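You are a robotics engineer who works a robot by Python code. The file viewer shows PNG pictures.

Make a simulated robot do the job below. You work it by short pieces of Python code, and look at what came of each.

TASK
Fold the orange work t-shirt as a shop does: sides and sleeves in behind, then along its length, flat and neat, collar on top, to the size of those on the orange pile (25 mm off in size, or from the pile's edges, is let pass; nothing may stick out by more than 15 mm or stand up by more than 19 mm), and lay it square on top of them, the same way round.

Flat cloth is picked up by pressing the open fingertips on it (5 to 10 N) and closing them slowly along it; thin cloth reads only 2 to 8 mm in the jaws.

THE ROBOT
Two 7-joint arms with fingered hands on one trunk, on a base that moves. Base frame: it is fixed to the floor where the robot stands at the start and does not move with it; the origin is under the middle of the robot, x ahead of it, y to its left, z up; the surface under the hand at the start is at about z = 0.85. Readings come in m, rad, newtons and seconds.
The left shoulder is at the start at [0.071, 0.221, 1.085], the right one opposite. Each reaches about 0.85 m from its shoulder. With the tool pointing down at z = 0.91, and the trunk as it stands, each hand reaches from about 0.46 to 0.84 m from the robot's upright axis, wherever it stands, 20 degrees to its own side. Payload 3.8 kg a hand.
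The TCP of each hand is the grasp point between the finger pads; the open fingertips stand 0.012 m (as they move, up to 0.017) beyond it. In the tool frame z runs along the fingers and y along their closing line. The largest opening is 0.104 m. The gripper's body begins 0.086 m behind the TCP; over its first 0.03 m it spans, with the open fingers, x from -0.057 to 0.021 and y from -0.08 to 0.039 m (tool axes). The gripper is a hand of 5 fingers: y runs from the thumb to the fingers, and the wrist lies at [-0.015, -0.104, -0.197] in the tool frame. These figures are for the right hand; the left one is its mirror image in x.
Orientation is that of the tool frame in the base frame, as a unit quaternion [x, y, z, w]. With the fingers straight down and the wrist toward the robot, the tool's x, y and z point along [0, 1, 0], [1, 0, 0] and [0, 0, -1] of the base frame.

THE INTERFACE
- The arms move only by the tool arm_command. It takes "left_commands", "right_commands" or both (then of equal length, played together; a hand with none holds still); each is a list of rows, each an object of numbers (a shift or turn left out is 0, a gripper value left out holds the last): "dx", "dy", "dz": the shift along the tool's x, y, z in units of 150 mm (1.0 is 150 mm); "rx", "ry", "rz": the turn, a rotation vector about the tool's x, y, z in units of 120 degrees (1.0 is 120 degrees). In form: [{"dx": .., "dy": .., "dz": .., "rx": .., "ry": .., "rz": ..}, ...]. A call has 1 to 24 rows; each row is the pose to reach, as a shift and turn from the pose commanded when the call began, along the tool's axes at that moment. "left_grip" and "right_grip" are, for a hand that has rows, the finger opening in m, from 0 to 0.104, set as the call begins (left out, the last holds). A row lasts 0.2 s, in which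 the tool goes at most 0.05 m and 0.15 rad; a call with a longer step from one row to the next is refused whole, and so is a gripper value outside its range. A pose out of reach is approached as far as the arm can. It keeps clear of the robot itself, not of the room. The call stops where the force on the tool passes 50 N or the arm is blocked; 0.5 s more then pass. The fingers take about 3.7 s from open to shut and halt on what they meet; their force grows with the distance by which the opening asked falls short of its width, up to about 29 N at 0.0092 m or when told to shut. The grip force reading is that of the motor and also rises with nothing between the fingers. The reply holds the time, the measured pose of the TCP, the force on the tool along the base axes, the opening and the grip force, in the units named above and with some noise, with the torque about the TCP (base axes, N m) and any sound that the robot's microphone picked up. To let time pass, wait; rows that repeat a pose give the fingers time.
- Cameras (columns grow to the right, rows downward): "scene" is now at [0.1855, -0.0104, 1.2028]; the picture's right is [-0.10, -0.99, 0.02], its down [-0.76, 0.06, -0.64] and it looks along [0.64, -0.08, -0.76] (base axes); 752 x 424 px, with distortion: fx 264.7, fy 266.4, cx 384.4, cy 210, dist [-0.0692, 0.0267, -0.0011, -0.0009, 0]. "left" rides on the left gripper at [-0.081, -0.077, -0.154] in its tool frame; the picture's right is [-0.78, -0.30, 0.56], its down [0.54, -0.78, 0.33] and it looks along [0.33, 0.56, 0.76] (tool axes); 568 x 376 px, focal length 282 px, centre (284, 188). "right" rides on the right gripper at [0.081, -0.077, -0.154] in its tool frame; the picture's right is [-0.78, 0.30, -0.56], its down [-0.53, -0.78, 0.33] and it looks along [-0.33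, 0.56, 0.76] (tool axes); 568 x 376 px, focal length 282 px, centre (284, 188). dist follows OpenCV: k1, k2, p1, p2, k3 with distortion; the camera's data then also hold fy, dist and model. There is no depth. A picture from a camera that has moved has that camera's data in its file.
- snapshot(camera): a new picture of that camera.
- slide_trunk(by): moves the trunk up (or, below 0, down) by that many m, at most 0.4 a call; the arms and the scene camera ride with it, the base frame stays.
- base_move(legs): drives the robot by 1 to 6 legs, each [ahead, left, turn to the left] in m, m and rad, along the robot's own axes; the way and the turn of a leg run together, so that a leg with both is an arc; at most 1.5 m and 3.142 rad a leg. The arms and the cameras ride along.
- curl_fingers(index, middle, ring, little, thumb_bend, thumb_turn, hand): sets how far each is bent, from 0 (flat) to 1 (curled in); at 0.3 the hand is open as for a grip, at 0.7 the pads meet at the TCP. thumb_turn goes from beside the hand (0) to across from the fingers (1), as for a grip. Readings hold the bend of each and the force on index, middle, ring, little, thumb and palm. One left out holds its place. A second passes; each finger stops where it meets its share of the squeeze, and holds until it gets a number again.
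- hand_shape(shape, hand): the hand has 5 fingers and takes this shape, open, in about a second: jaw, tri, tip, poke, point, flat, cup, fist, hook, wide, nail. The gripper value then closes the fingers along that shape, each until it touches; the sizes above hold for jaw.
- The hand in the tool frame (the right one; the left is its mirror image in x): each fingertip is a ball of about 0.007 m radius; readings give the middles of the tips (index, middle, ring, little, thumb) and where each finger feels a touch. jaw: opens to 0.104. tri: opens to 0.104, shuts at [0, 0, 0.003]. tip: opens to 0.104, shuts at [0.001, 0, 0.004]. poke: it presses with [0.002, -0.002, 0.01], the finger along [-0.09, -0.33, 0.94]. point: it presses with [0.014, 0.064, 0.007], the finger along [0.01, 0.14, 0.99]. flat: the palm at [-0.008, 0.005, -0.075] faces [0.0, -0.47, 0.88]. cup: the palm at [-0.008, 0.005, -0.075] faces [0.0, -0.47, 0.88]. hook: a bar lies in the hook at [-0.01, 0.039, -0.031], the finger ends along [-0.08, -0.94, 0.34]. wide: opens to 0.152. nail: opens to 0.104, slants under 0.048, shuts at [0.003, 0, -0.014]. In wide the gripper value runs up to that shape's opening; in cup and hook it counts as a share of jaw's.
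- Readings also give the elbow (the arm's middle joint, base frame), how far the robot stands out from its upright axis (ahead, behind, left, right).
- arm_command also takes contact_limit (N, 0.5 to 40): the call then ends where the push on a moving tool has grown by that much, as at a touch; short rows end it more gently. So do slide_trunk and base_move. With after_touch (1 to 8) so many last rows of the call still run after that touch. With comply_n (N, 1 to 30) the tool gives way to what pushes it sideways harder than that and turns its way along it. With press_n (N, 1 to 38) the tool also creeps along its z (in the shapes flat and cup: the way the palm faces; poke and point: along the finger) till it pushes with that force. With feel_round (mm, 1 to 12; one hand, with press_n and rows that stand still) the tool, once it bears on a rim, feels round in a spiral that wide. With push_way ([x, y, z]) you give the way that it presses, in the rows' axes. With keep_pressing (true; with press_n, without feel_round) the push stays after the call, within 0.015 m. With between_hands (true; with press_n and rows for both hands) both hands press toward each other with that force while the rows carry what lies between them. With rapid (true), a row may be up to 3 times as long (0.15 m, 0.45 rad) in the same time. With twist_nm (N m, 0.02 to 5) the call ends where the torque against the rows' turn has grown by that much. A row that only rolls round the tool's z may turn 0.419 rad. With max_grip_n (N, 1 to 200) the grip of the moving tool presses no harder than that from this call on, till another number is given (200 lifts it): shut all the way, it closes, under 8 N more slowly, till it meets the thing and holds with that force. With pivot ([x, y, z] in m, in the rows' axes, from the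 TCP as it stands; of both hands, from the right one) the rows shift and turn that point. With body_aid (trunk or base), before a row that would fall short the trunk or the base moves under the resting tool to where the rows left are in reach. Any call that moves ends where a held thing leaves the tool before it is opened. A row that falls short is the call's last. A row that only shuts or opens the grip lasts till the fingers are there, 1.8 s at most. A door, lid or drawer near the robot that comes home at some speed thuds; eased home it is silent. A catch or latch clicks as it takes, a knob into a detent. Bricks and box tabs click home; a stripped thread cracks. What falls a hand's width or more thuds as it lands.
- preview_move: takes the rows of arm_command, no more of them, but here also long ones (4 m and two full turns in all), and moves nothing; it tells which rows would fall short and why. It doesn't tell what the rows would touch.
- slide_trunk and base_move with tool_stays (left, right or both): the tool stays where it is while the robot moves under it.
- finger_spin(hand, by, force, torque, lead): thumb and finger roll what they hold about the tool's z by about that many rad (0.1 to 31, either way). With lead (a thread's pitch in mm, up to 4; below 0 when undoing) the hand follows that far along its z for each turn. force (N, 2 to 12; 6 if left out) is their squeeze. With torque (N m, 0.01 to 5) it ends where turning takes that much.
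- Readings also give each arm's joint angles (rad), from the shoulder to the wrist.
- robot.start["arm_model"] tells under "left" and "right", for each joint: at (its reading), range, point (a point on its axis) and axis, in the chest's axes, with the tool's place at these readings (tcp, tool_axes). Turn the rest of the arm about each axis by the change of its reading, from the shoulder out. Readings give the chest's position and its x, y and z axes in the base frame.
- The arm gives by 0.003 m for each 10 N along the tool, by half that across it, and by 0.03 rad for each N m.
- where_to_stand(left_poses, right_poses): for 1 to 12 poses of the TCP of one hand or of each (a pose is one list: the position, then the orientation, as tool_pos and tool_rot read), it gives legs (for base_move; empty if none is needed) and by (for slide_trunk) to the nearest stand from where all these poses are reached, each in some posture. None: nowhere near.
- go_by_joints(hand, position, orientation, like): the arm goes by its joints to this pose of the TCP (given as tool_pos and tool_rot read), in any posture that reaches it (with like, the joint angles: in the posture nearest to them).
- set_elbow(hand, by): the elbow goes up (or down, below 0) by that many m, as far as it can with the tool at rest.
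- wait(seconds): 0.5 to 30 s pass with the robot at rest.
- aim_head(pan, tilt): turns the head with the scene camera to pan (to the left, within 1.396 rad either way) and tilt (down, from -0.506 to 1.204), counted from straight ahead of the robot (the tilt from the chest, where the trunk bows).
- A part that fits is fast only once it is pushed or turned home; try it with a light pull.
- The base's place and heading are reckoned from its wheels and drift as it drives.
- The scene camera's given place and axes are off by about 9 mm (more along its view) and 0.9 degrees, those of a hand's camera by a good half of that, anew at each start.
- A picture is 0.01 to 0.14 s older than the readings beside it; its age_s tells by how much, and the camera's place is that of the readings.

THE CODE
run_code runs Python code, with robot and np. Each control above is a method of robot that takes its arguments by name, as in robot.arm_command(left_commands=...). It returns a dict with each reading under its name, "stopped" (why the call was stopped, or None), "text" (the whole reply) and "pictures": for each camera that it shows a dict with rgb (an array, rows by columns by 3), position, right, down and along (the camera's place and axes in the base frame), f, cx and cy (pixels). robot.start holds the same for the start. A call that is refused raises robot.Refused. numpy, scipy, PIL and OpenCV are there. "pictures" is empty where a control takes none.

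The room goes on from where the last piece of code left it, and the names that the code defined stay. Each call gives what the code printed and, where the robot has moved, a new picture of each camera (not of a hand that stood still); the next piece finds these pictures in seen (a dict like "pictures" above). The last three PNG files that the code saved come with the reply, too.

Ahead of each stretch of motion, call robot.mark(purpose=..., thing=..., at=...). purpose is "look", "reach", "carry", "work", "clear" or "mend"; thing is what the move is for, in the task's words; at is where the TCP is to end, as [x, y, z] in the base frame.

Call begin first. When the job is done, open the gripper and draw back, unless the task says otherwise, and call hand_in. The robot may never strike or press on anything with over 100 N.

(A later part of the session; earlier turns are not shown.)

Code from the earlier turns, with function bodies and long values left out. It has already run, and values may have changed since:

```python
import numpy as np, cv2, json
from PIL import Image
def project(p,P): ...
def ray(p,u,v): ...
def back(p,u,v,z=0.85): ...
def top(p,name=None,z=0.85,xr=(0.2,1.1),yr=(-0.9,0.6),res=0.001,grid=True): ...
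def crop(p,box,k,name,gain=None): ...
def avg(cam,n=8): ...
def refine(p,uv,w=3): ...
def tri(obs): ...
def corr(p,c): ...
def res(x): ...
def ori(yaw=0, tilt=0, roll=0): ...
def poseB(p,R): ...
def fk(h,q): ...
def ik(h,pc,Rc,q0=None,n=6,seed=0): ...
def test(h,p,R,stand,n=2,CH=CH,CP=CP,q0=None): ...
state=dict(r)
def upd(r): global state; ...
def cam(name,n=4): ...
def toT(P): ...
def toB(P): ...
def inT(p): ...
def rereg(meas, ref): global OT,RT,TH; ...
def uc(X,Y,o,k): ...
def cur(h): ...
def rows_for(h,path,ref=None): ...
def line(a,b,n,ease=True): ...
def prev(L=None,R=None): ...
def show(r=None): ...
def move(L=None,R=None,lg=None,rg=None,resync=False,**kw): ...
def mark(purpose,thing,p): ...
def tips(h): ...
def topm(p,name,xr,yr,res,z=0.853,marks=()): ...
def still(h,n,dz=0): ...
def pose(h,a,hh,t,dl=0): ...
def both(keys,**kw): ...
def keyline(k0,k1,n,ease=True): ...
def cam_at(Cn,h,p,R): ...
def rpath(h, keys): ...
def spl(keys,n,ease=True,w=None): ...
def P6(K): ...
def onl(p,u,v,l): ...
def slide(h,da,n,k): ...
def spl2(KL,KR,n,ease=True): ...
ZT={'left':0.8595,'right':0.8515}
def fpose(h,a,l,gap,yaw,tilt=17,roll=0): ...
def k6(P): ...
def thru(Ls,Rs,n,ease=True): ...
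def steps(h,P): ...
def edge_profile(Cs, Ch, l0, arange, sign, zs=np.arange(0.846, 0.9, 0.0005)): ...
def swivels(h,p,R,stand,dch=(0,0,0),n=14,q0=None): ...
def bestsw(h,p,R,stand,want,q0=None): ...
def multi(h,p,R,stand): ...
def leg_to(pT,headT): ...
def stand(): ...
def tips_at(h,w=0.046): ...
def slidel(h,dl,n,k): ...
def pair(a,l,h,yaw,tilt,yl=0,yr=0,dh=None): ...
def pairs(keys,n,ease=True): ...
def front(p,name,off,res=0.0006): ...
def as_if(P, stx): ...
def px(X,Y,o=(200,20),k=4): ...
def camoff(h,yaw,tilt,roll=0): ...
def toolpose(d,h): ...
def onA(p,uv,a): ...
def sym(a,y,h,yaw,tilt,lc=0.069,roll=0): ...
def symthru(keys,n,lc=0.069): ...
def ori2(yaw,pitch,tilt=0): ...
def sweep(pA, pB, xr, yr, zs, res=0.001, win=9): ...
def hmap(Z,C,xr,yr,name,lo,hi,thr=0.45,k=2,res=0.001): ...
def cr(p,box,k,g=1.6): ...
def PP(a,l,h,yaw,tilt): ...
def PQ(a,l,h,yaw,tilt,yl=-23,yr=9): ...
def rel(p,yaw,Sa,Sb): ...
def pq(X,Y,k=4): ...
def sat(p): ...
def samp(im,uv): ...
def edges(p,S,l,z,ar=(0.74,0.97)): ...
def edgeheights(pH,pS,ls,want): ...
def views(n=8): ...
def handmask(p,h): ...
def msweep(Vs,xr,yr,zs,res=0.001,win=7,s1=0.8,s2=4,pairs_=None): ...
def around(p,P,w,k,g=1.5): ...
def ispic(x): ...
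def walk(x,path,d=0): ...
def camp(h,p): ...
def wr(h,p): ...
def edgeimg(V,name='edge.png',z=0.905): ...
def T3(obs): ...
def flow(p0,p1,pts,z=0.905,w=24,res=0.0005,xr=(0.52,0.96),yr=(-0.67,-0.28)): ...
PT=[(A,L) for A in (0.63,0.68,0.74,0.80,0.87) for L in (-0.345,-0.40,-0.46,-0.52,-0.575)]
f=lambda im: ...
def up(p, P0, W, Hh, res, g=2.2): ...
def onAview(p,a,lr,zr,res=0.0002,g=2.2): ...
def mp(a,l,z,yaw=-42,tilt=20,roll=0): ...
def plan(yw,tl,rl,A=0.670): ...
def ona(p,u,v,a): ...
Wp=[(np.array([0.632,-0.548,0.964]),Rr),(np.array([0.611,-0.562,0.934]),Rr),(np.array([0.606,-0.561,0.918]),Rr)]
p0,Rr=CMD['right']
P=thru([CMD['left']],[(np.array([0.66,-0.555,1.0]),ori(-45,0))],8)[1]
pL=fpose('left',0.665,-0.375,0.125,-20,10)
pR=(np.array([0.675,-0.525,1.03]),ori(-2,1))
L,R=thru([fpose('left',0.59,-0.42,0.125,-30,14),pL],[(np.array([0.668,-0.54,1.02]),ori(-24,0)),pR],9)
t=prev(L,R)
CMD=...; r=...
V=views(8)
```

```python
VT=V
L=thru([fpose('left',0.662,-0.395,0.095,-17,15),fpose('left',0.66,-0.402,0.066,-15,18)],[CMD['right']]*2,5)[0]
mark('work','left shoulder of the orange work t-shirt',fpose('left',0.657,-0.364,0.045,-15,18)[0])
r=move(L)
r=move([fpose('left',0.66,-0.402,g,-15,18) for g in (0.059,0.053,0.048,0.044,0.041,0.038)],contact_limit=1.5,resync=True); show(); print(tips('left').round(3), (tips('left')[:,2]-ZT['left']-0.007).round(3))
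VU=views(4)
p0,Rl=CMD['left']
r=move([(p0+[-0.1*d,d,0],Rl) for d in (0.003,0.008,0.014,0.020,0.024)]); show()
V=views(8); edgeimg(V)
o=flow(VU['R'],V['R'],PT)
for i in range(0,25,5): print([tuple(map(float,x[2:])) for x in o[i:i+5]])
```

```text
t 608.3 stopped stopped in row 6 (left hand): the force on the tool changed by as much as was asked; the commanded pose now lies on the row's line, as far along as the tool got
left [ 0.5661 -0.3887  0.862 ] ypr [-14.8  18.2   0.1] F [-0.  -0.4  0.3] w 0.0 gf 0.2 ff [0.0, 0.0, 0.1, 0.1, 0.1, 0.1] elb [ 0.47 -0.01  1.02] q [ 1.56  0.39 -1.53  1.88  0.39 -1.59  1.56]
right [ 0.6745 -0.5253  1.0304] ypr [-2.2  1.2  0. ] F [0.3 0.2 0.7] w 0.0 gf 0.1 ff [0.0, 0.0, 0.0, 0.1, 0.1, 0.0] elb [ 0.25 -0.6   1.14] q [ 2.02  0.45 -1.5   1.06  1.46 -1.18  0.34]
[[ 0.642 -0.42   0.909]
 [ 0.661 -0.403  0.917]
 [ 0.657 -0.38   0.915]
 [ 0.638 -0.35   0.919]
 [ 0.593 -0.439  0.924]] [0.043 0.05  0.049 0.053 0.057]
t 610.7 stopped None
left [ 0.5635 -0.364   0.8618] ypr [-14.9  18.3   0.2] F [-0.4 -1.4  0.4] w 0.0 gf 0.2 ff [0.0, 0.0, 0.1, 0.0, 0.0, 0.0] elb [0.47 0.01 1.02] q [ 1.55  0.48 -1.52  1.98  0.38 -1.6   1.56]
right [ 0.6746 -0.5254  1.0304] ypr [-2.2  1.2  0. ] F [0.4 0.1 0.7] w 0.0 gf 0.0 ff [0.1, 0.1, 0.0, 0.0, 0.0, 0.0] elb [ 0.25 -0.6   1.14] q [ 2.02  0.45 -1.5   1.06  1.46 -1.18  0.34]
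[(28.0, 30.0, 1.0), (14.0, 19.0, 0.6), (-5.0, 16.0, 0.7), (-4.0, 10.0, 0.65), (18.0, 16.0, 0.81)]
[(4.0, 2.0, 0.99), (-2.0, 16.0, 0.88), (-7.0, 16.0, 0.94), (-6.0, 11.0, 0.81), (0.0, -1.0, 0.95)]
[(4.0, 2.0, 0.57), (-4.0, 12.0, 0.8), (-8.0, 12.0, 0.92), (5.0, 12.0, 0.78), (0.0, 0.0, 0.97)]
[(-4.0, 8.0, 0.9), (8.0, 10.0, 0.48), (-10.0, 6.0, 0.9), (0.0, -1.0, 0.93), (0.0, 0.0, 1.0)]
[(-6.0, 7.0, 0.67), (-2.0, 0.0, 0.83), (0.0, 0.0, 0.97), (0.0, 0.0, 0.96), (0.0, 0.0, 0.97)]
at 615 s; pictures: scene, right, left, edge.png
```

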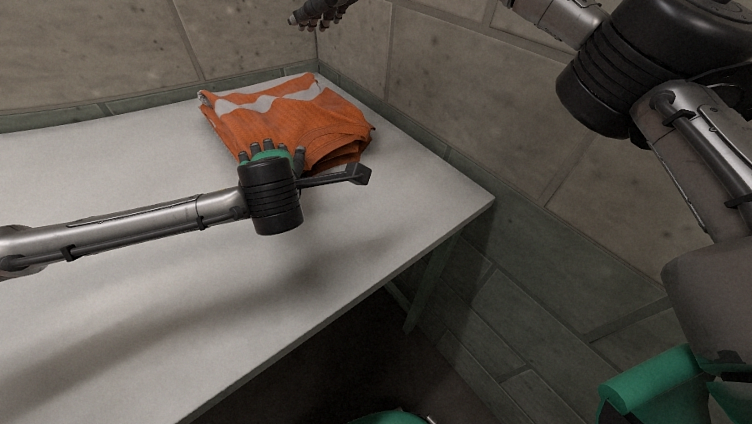

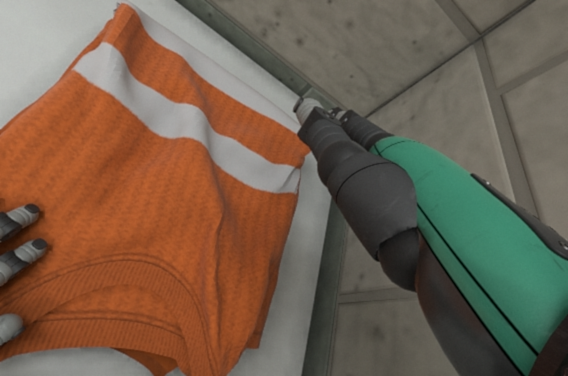

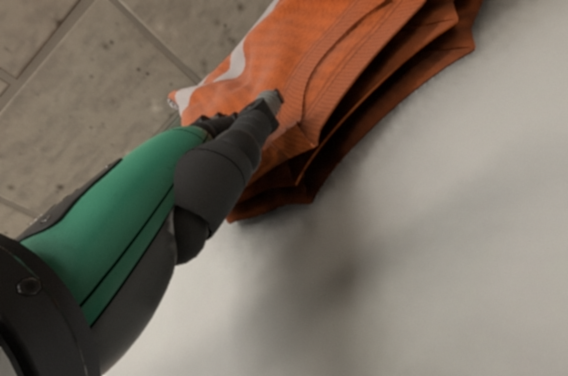

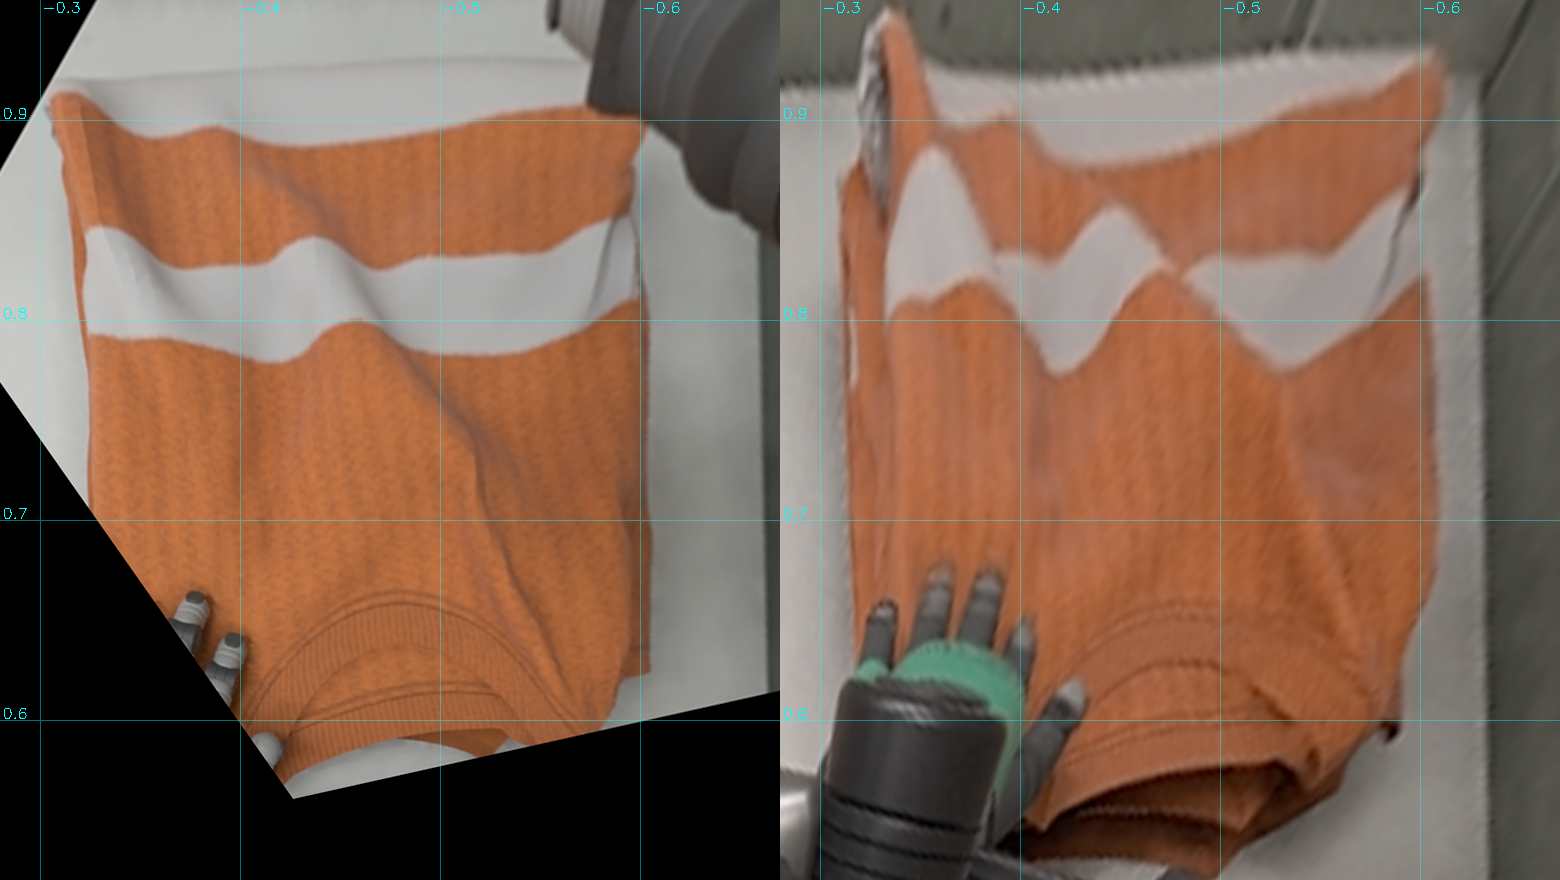

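```python
VW=V
p0,Rl=CMD['left']
P=[(p0+[-0.15*d,d,-0.001],Rl) for d in (0.003,0.008,0.013,0.016)]
pe=P[-1][0]
P+=[(pe+[0,0,d],Rl) for d in (0.004,0.016,0.035)]
keep=CMD['left']; CMD['left']=P[-1]
P+=thru([fpose('left',0.70,-0.335,0.135,-18,10)],[CMD['right']],5)[0]; CMD['left']=keep
t=prev(P); print(t[:40],steps('left',P))
mark('work','left shoulder of the orange work t-shirt',pe)
r=move(P); show(); print(np.round(state['left_fingertips'],3))
V=views(8); edgeimg(V)
Image.fromarray(np.vstack([up(V[k],(0.68,-0.46,0.91),0.40,0.22,0.0003,1.7) for k in 'SL'])).save('s.png')
```

```text
every row is in reach
left fingertips at (np.float64(0.021), 0.038)
t 618.3 stopped None
left [ 0.6011 -0.3142  0.962 ] ypr [-18.2   9.9  -0.4] F [-0.1 -1.  -0.4] w 0.0 gf 0.0 ff [0.1, 0.0, 0.0, 0.1, 0.0, 0.0] elb [0.47 0.06 1.06] q [ 1.68  0.65 -1.28  1.96  0.79 -1.56  1.24]
right [ 0.6745 -0.5253  1.0305] ypr [-2.2  1.2  0. ] F [ 0.4 -0.   0.6] w 0.0 gf 0.1 ff [0.1, 0.0, 0.1, 0.1, 0.0, 0.0] elb [ 0.25 -0.6   1.14] q [ 2.02  0.45 -1.5   1.06  1.46 -1.18  0.34]
[[-0.012  0.094 -0.02 ]
 [ 0.011  0.106 -0.02 ]
 [ 0.033  0.098 -0.024]
 [ 0.055  0.074 -0.036]
 [-0.041  0.056 -0.047]]
at 618 s; pictures: scene, left, edge.png, s.png
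```

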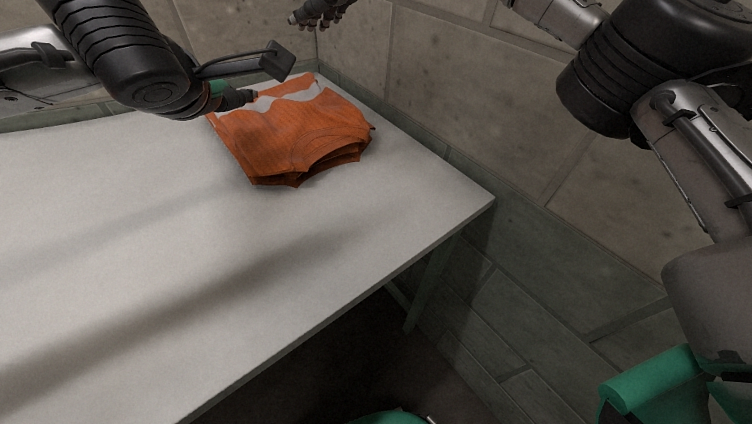

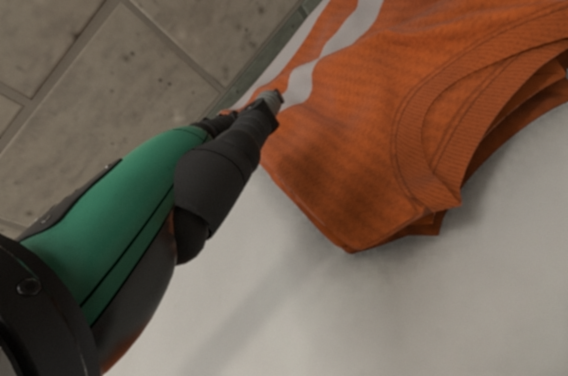

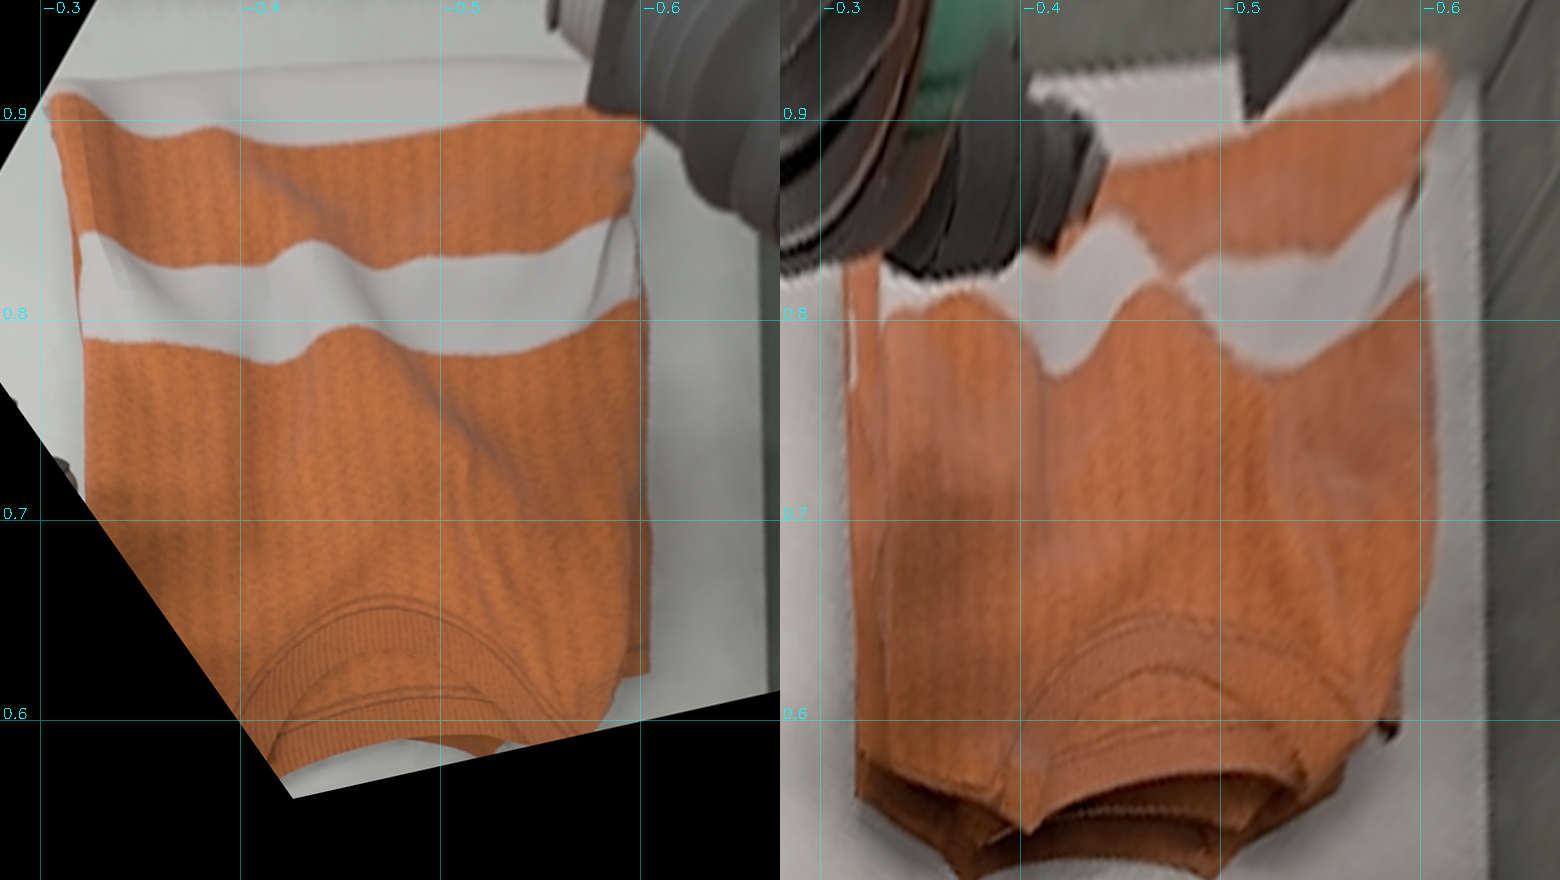

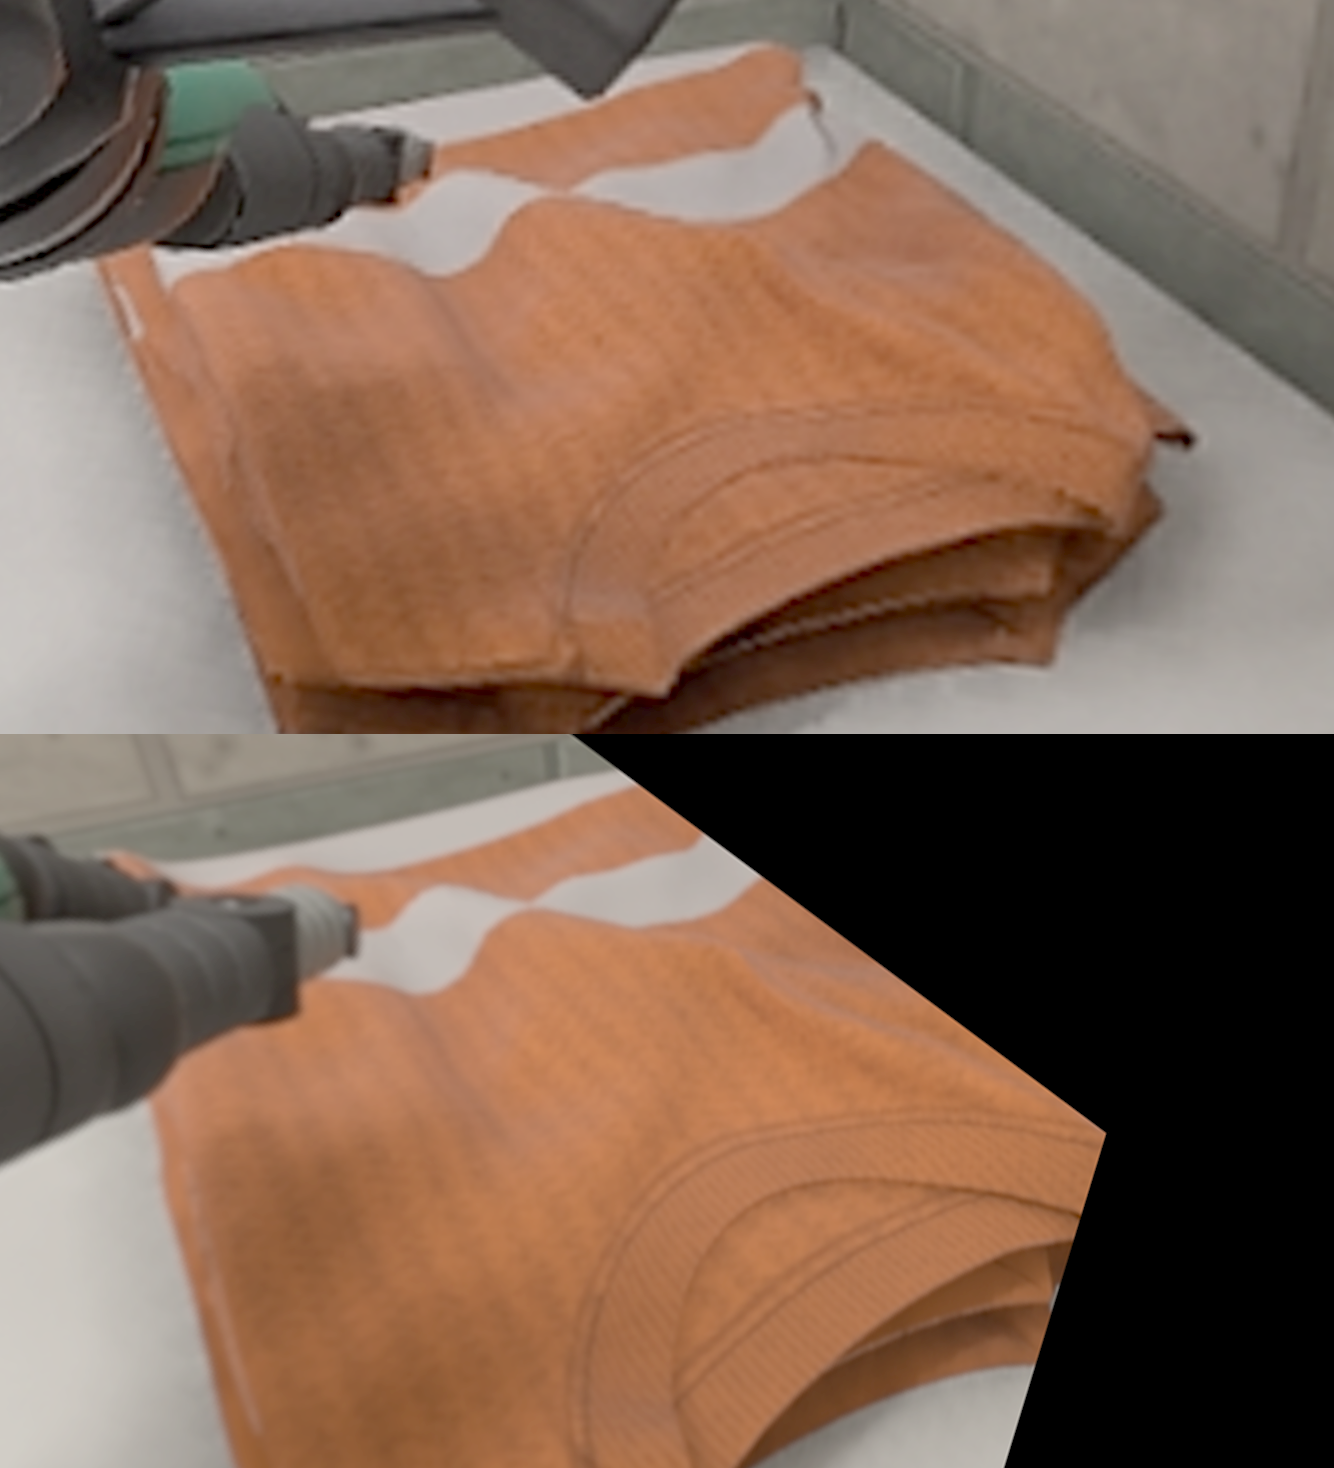

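```python
VX=V
xr=(0.55,0.95); yr=(-0.63,-0.29)
Z,C,S_=msweep([(V['R'],'R'),(V['L'],'L'),(V['S'],'S')],xr,yr,np.arange(0.875,0.95,0.001))
hmap(Z,C,xr,yr,'h.png',0.885,0.935,thr=0.3,k=3)
m=(C>0.35); print(np.percentile((Z[m]-0.85)*1000,[5,25,50,75,95,99]))
```

```text
[28. 49. 60. 69. 75. 98.]
at 618 s; pictures: h.png
```

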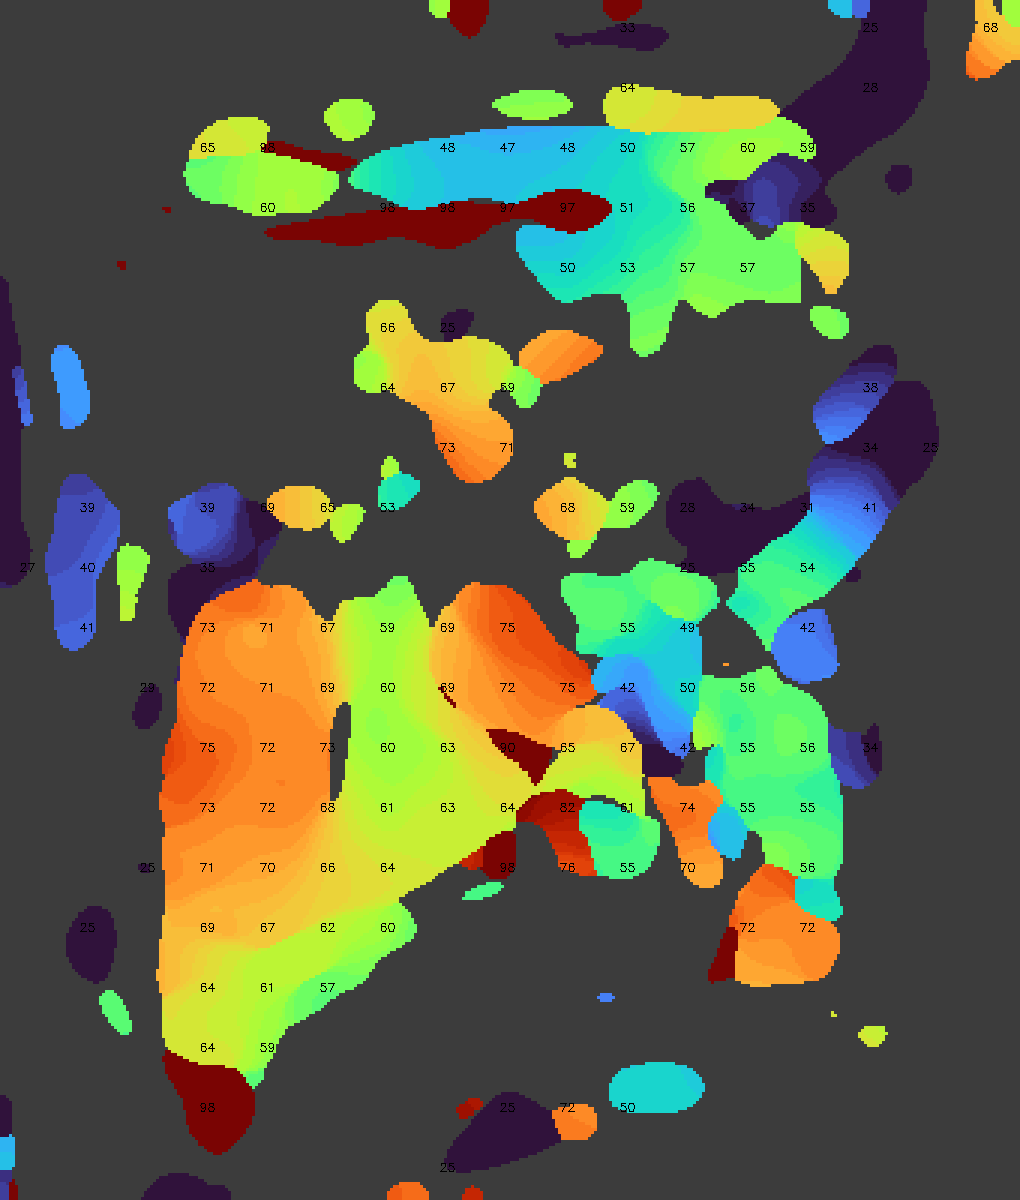

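```python
pL=(np.array([0.675,-0.35,1.03]),ori(-20,1))
L=thru([pL],[CMD['right']],6)[0]; t=prev(L); print(t[:60],steps('left',L))
mark('reach','ridge on the orange work t-shirt',pL[0])
if t.startswith('every'): r=move(L); show()
V=views(10); VY=V
def HM(Vs,name='h.png',thr=0.35,win=7):
    xr=(0.55,0.95); yr=(-0.63,-0.29)
    Z,C,S_=msweep(Vs,xr,yr,np.arange(0.875,0.945,0.001),win=win)
    hmap(Z,C,xr,yr,name,0.885,0.935,thr=thr,k=3)
    m=(C>thr); print(m.mean().round(2),np.percentile((Z[m]-0.85)*1000,[5,25,50,75,95,99]).round()); return Z,C
Z,C=HM([(V['R'],'R'),(V['L'],'L')],thr=0.4)
ims=[(255*(top(V[k],None,0.91,(0.52,0.96),(-0.65,-0.28),0.0005)/255.)**(1/1.3)).astype('u1') for k in 'LR']
Image.fromarray(np.hstack(ims)).save('t.png')
Image.fromarray(up(V['S'],(0.72,-0.46,0.91),0.42,0.26,0.0003,1.5)).save('s.png')
```

```text
every row is in reach
left fingertips at the last pose, as n (np.float64(0.022), 0.033)
t 620.0 stopped None
left [ 0.6751 -0.3499  1.0282] ypr [-20.5   0.9  -0.3] F [ 0.1 -1.5 -0.4] w 0.0 gf 0.1 ff [0.0, 0.0, 0.0, 0.0, 0.0, 0.1] elb [ 0.48 -0.01  1.1 ] q [ 1.84  0.4  -1.21  1.37  1.01 -1.54  0.88]
right [ 0.6745 -0.5253  1.0304] ypr [-2.2  1.2  0. ] F [ 0.3 -0.2  0.7] w 0.0 gf 0.2 ff [0.0, 0.0, 0.0, 0.0, 0.1, 0.0] elb [ 0.25 -0.6   1.14] q [ 2.02  0.45 -1.5   1.06  1.46 -1.18  0.34]
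0.39 [31. 55. 63. 73. 80. 82.]
at 620 s; pictures: scene, left, h.png, t.png, s.png
```

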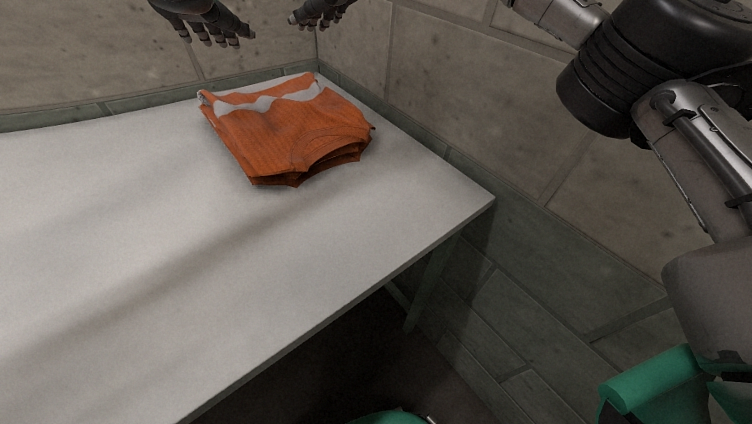

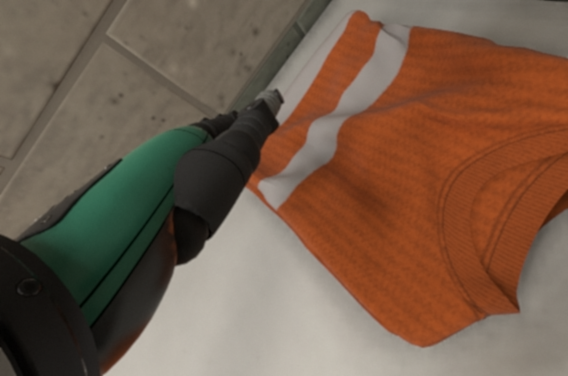

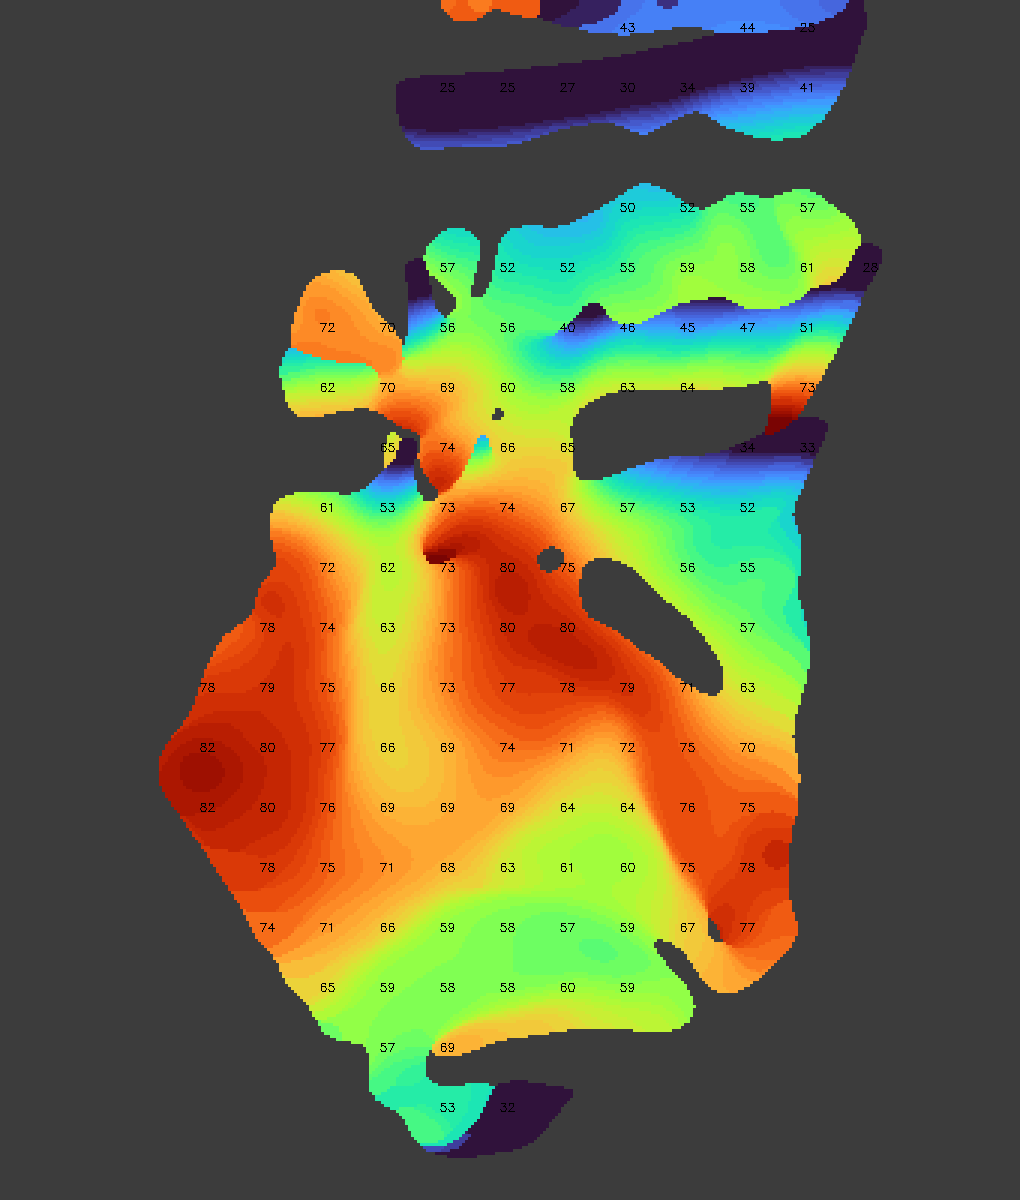

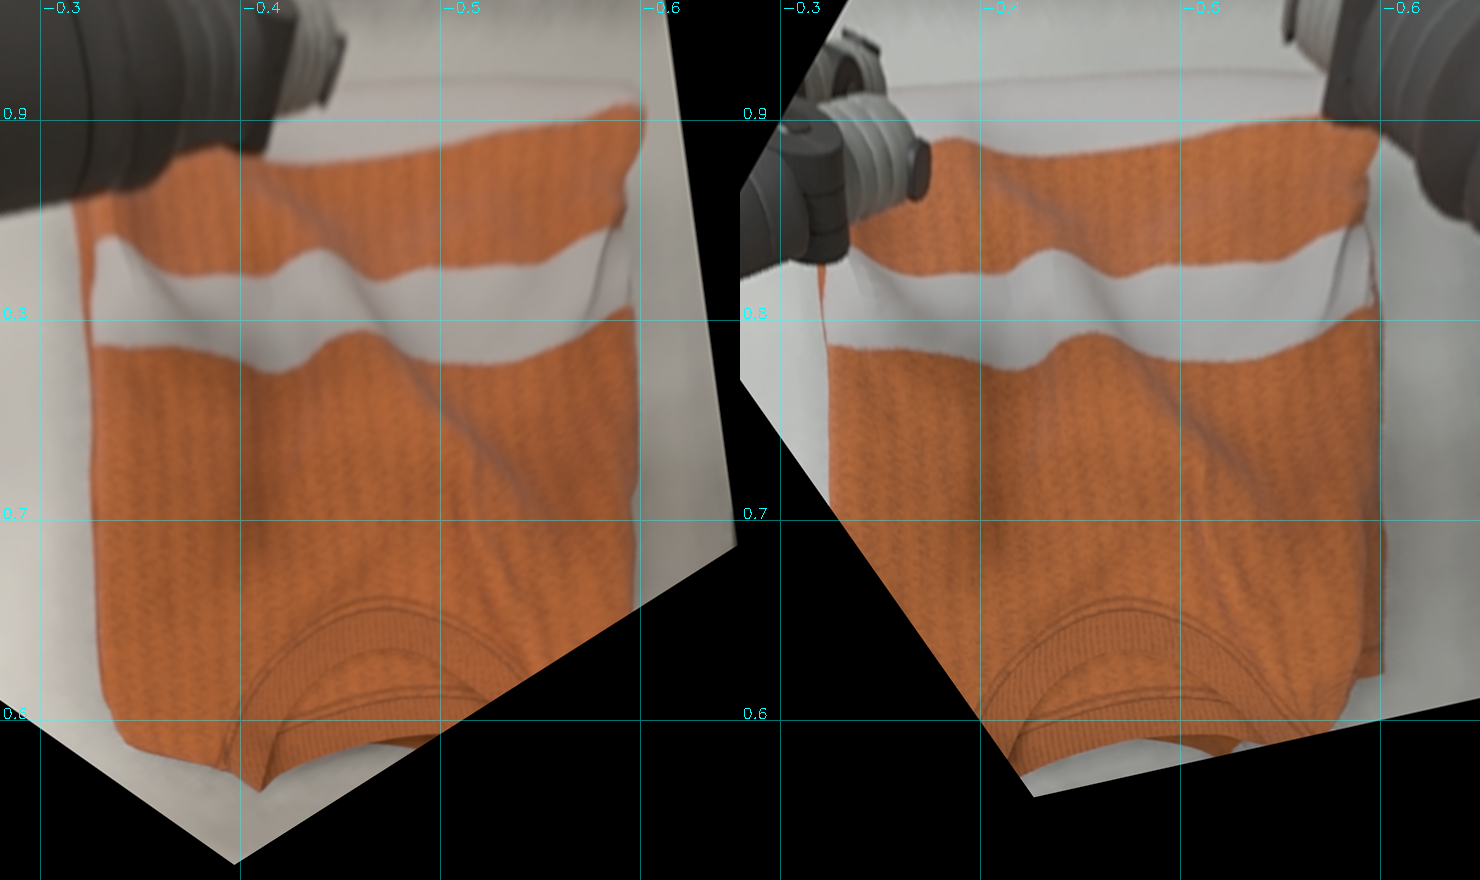

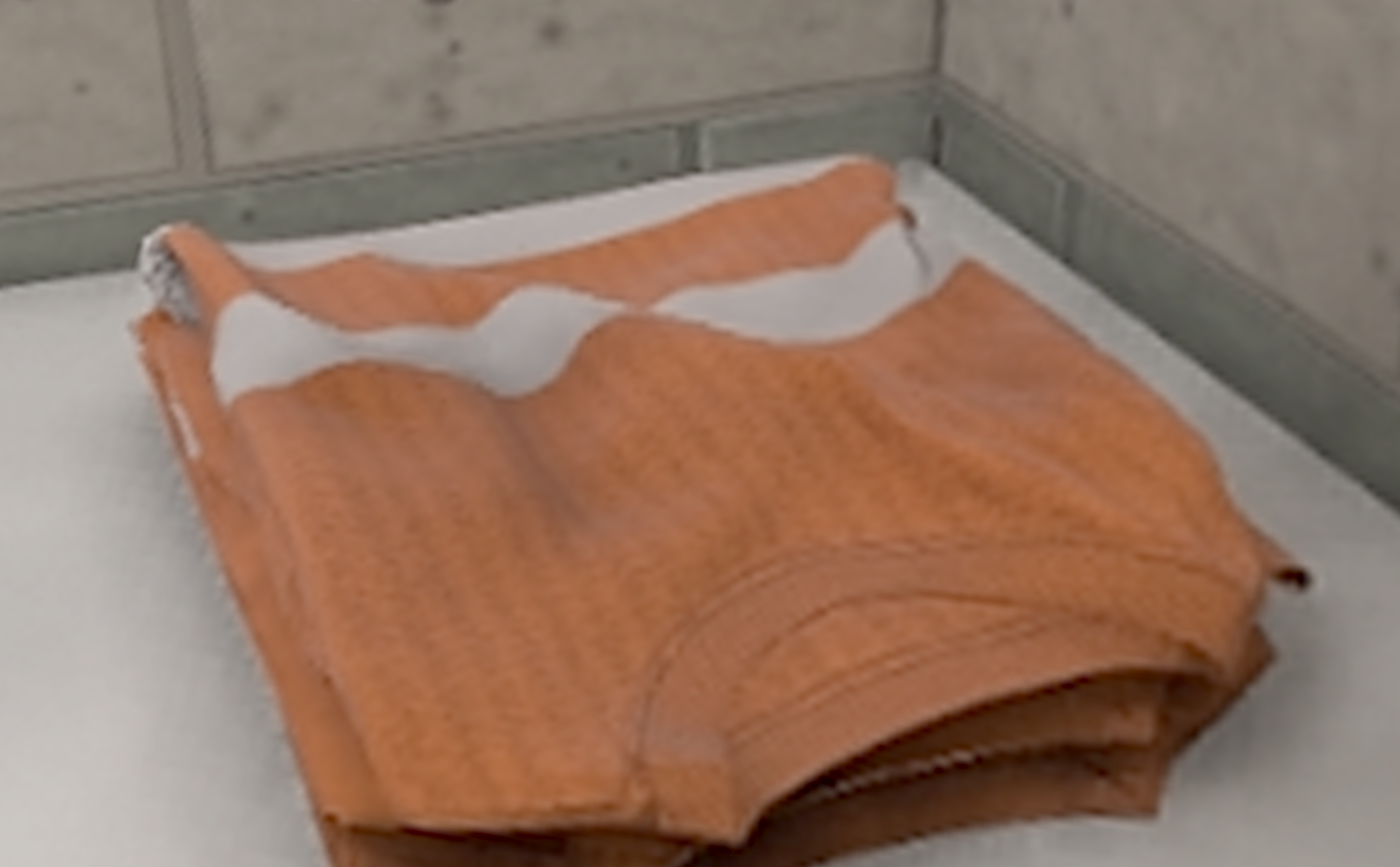

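```python
def stroke(a,l,d,yaw,tilt=19,lim=2.0,via=(),lift=0.035,da=0,h='left',gs=(0.062,0.056,0.051,0.047,0.044,0.041,0.038),press=None):
    o='right' if h=='left' else 'left'
    K=list(via)+[fpose(h,a,l,0.095,yaw,tilt-1),fpose(h,a,l,0.070,yaw,tilt)]
    dist=sum(np.linalg.norm(x[0]-y[0]) for x,y in zip([CMD[h]]+K,K)); n=max(4,int(dist/0.02)+2)
    P=thru(K,[CMD[o]]*len(K),n)[0] if h=='left' else thru([CMD[o]]*len(K),K,n)[1]
    mv=(lambda P,**k:move(P,None,**k)) if h=='left' else (lambda P,**k:move(None,P,**k))
    t=prev(P,None) if h=='left' else prev(None,P)
    if not t.startswith('every'): print(t[:300]); return False
    r=mv(P)
    if r['stopped']: show(); return False
    r=mv([fpose(h,a,l,g,yaw,tilt) for g in gs],contact_limit=lim,resync=True)
    print('touch',(tips(h)[:,2]-ZT[h]-0.007).round(3),r['stopped'] is not None)
    p0,R_=CMD[h]; k=max(2,int(np.hypot(d,da)/0.005)+1)
    P=[(p0+np.array([da,d,0])*(i+1)/k,R_) for i in range(k)]
    if press:
        r=mv(P+[P[-1]]*4,press_n=press,resync=True); print('pressed',(tips(h)[:,2]-ZT[h]-0.007).round(3)); P=[]
        pe=CMD[h][0]
    else: pe=P[-1][0]
    P+=[(pe+[0,0,z],R_) for z in (0.004,0.016,lift)]
    r=mv(P); return True
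mark('work','ridge on the orange work t-shirt',fpose('left',0.80,-0.378,0.048,-16,19)[0])
ok=stroke(0.805,-0.392,0.013,-16,lim=1.8)
V1=views(4)
if ok:
    mark('work','left side of the orange work t-shirt',fpose('left',0.72,-0.378,0.046,-16,19)[0])
    ok=stroke(0.725,-0.388,0.011,-16,lim=3.0)
if ok:
    L=thru([(np.array([0.66,-0.35,0.96]),ori(-18,9)),pL],[CMD['right']]*2,7)[0]
    mark('reach','right shoulder of the orange work t-shirt',pL[0]); r=move(L)
show(); V=views(10); VZ=V
Z,C=HM([(V['R'],'R'),(V['L'],'L')],thr=0.4)
ims=[(255*(top(V[k],None,0.91,(0.52,0.96),(-0.65,-0.28),0.0005)/255.)**(1/1.3)).astype('u1') for k in 'LR']
Image.fromarray(np.hstack(ims)).save('t.png')
Image.fromarray(up(V['S'],(0.72,-0.46,0.91),0.42,0.26,0.0003,1.5)).save('s.png')
```

```text
touch [0.047 0.045 0.046 0.049 0.054] True
touch [0.045 0.044 0.045 0.05  0.052] True
t 634.0 stopped None
left [ 0.6765 -0.3499  1.029 ] ypr [-20.4   0.4  -0.2] F [ 0.  -0.9 -0.1] w 0.0 gf 0.0 ff [0.0, 0.1, 0.0, 0.0, 0.1, 0.0] elb [ 0.48 -0.01  1.1 ] q [ 1.84  0.39 -1.2   1.36  1.01 -1.55  0.87]
right [ 0.6744 -0.5254  1.0306] ypr [-2.2  1.2  0. ] F [0.3 0.2 0.4] w 0.0 gf 0.1 ff [0.0, 0.0, 0.1, 0.1, 0.0, 0.0] elb [ 0.25 -0.6   1.14] q [ 2.02  0.45 -1.5   1.06  1.46 -1.18  0.34]
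0.36 [30. 54. 61. 72. 78. 80.]
at 634 s; pictures: scene, h.png, t.png, s.png
```

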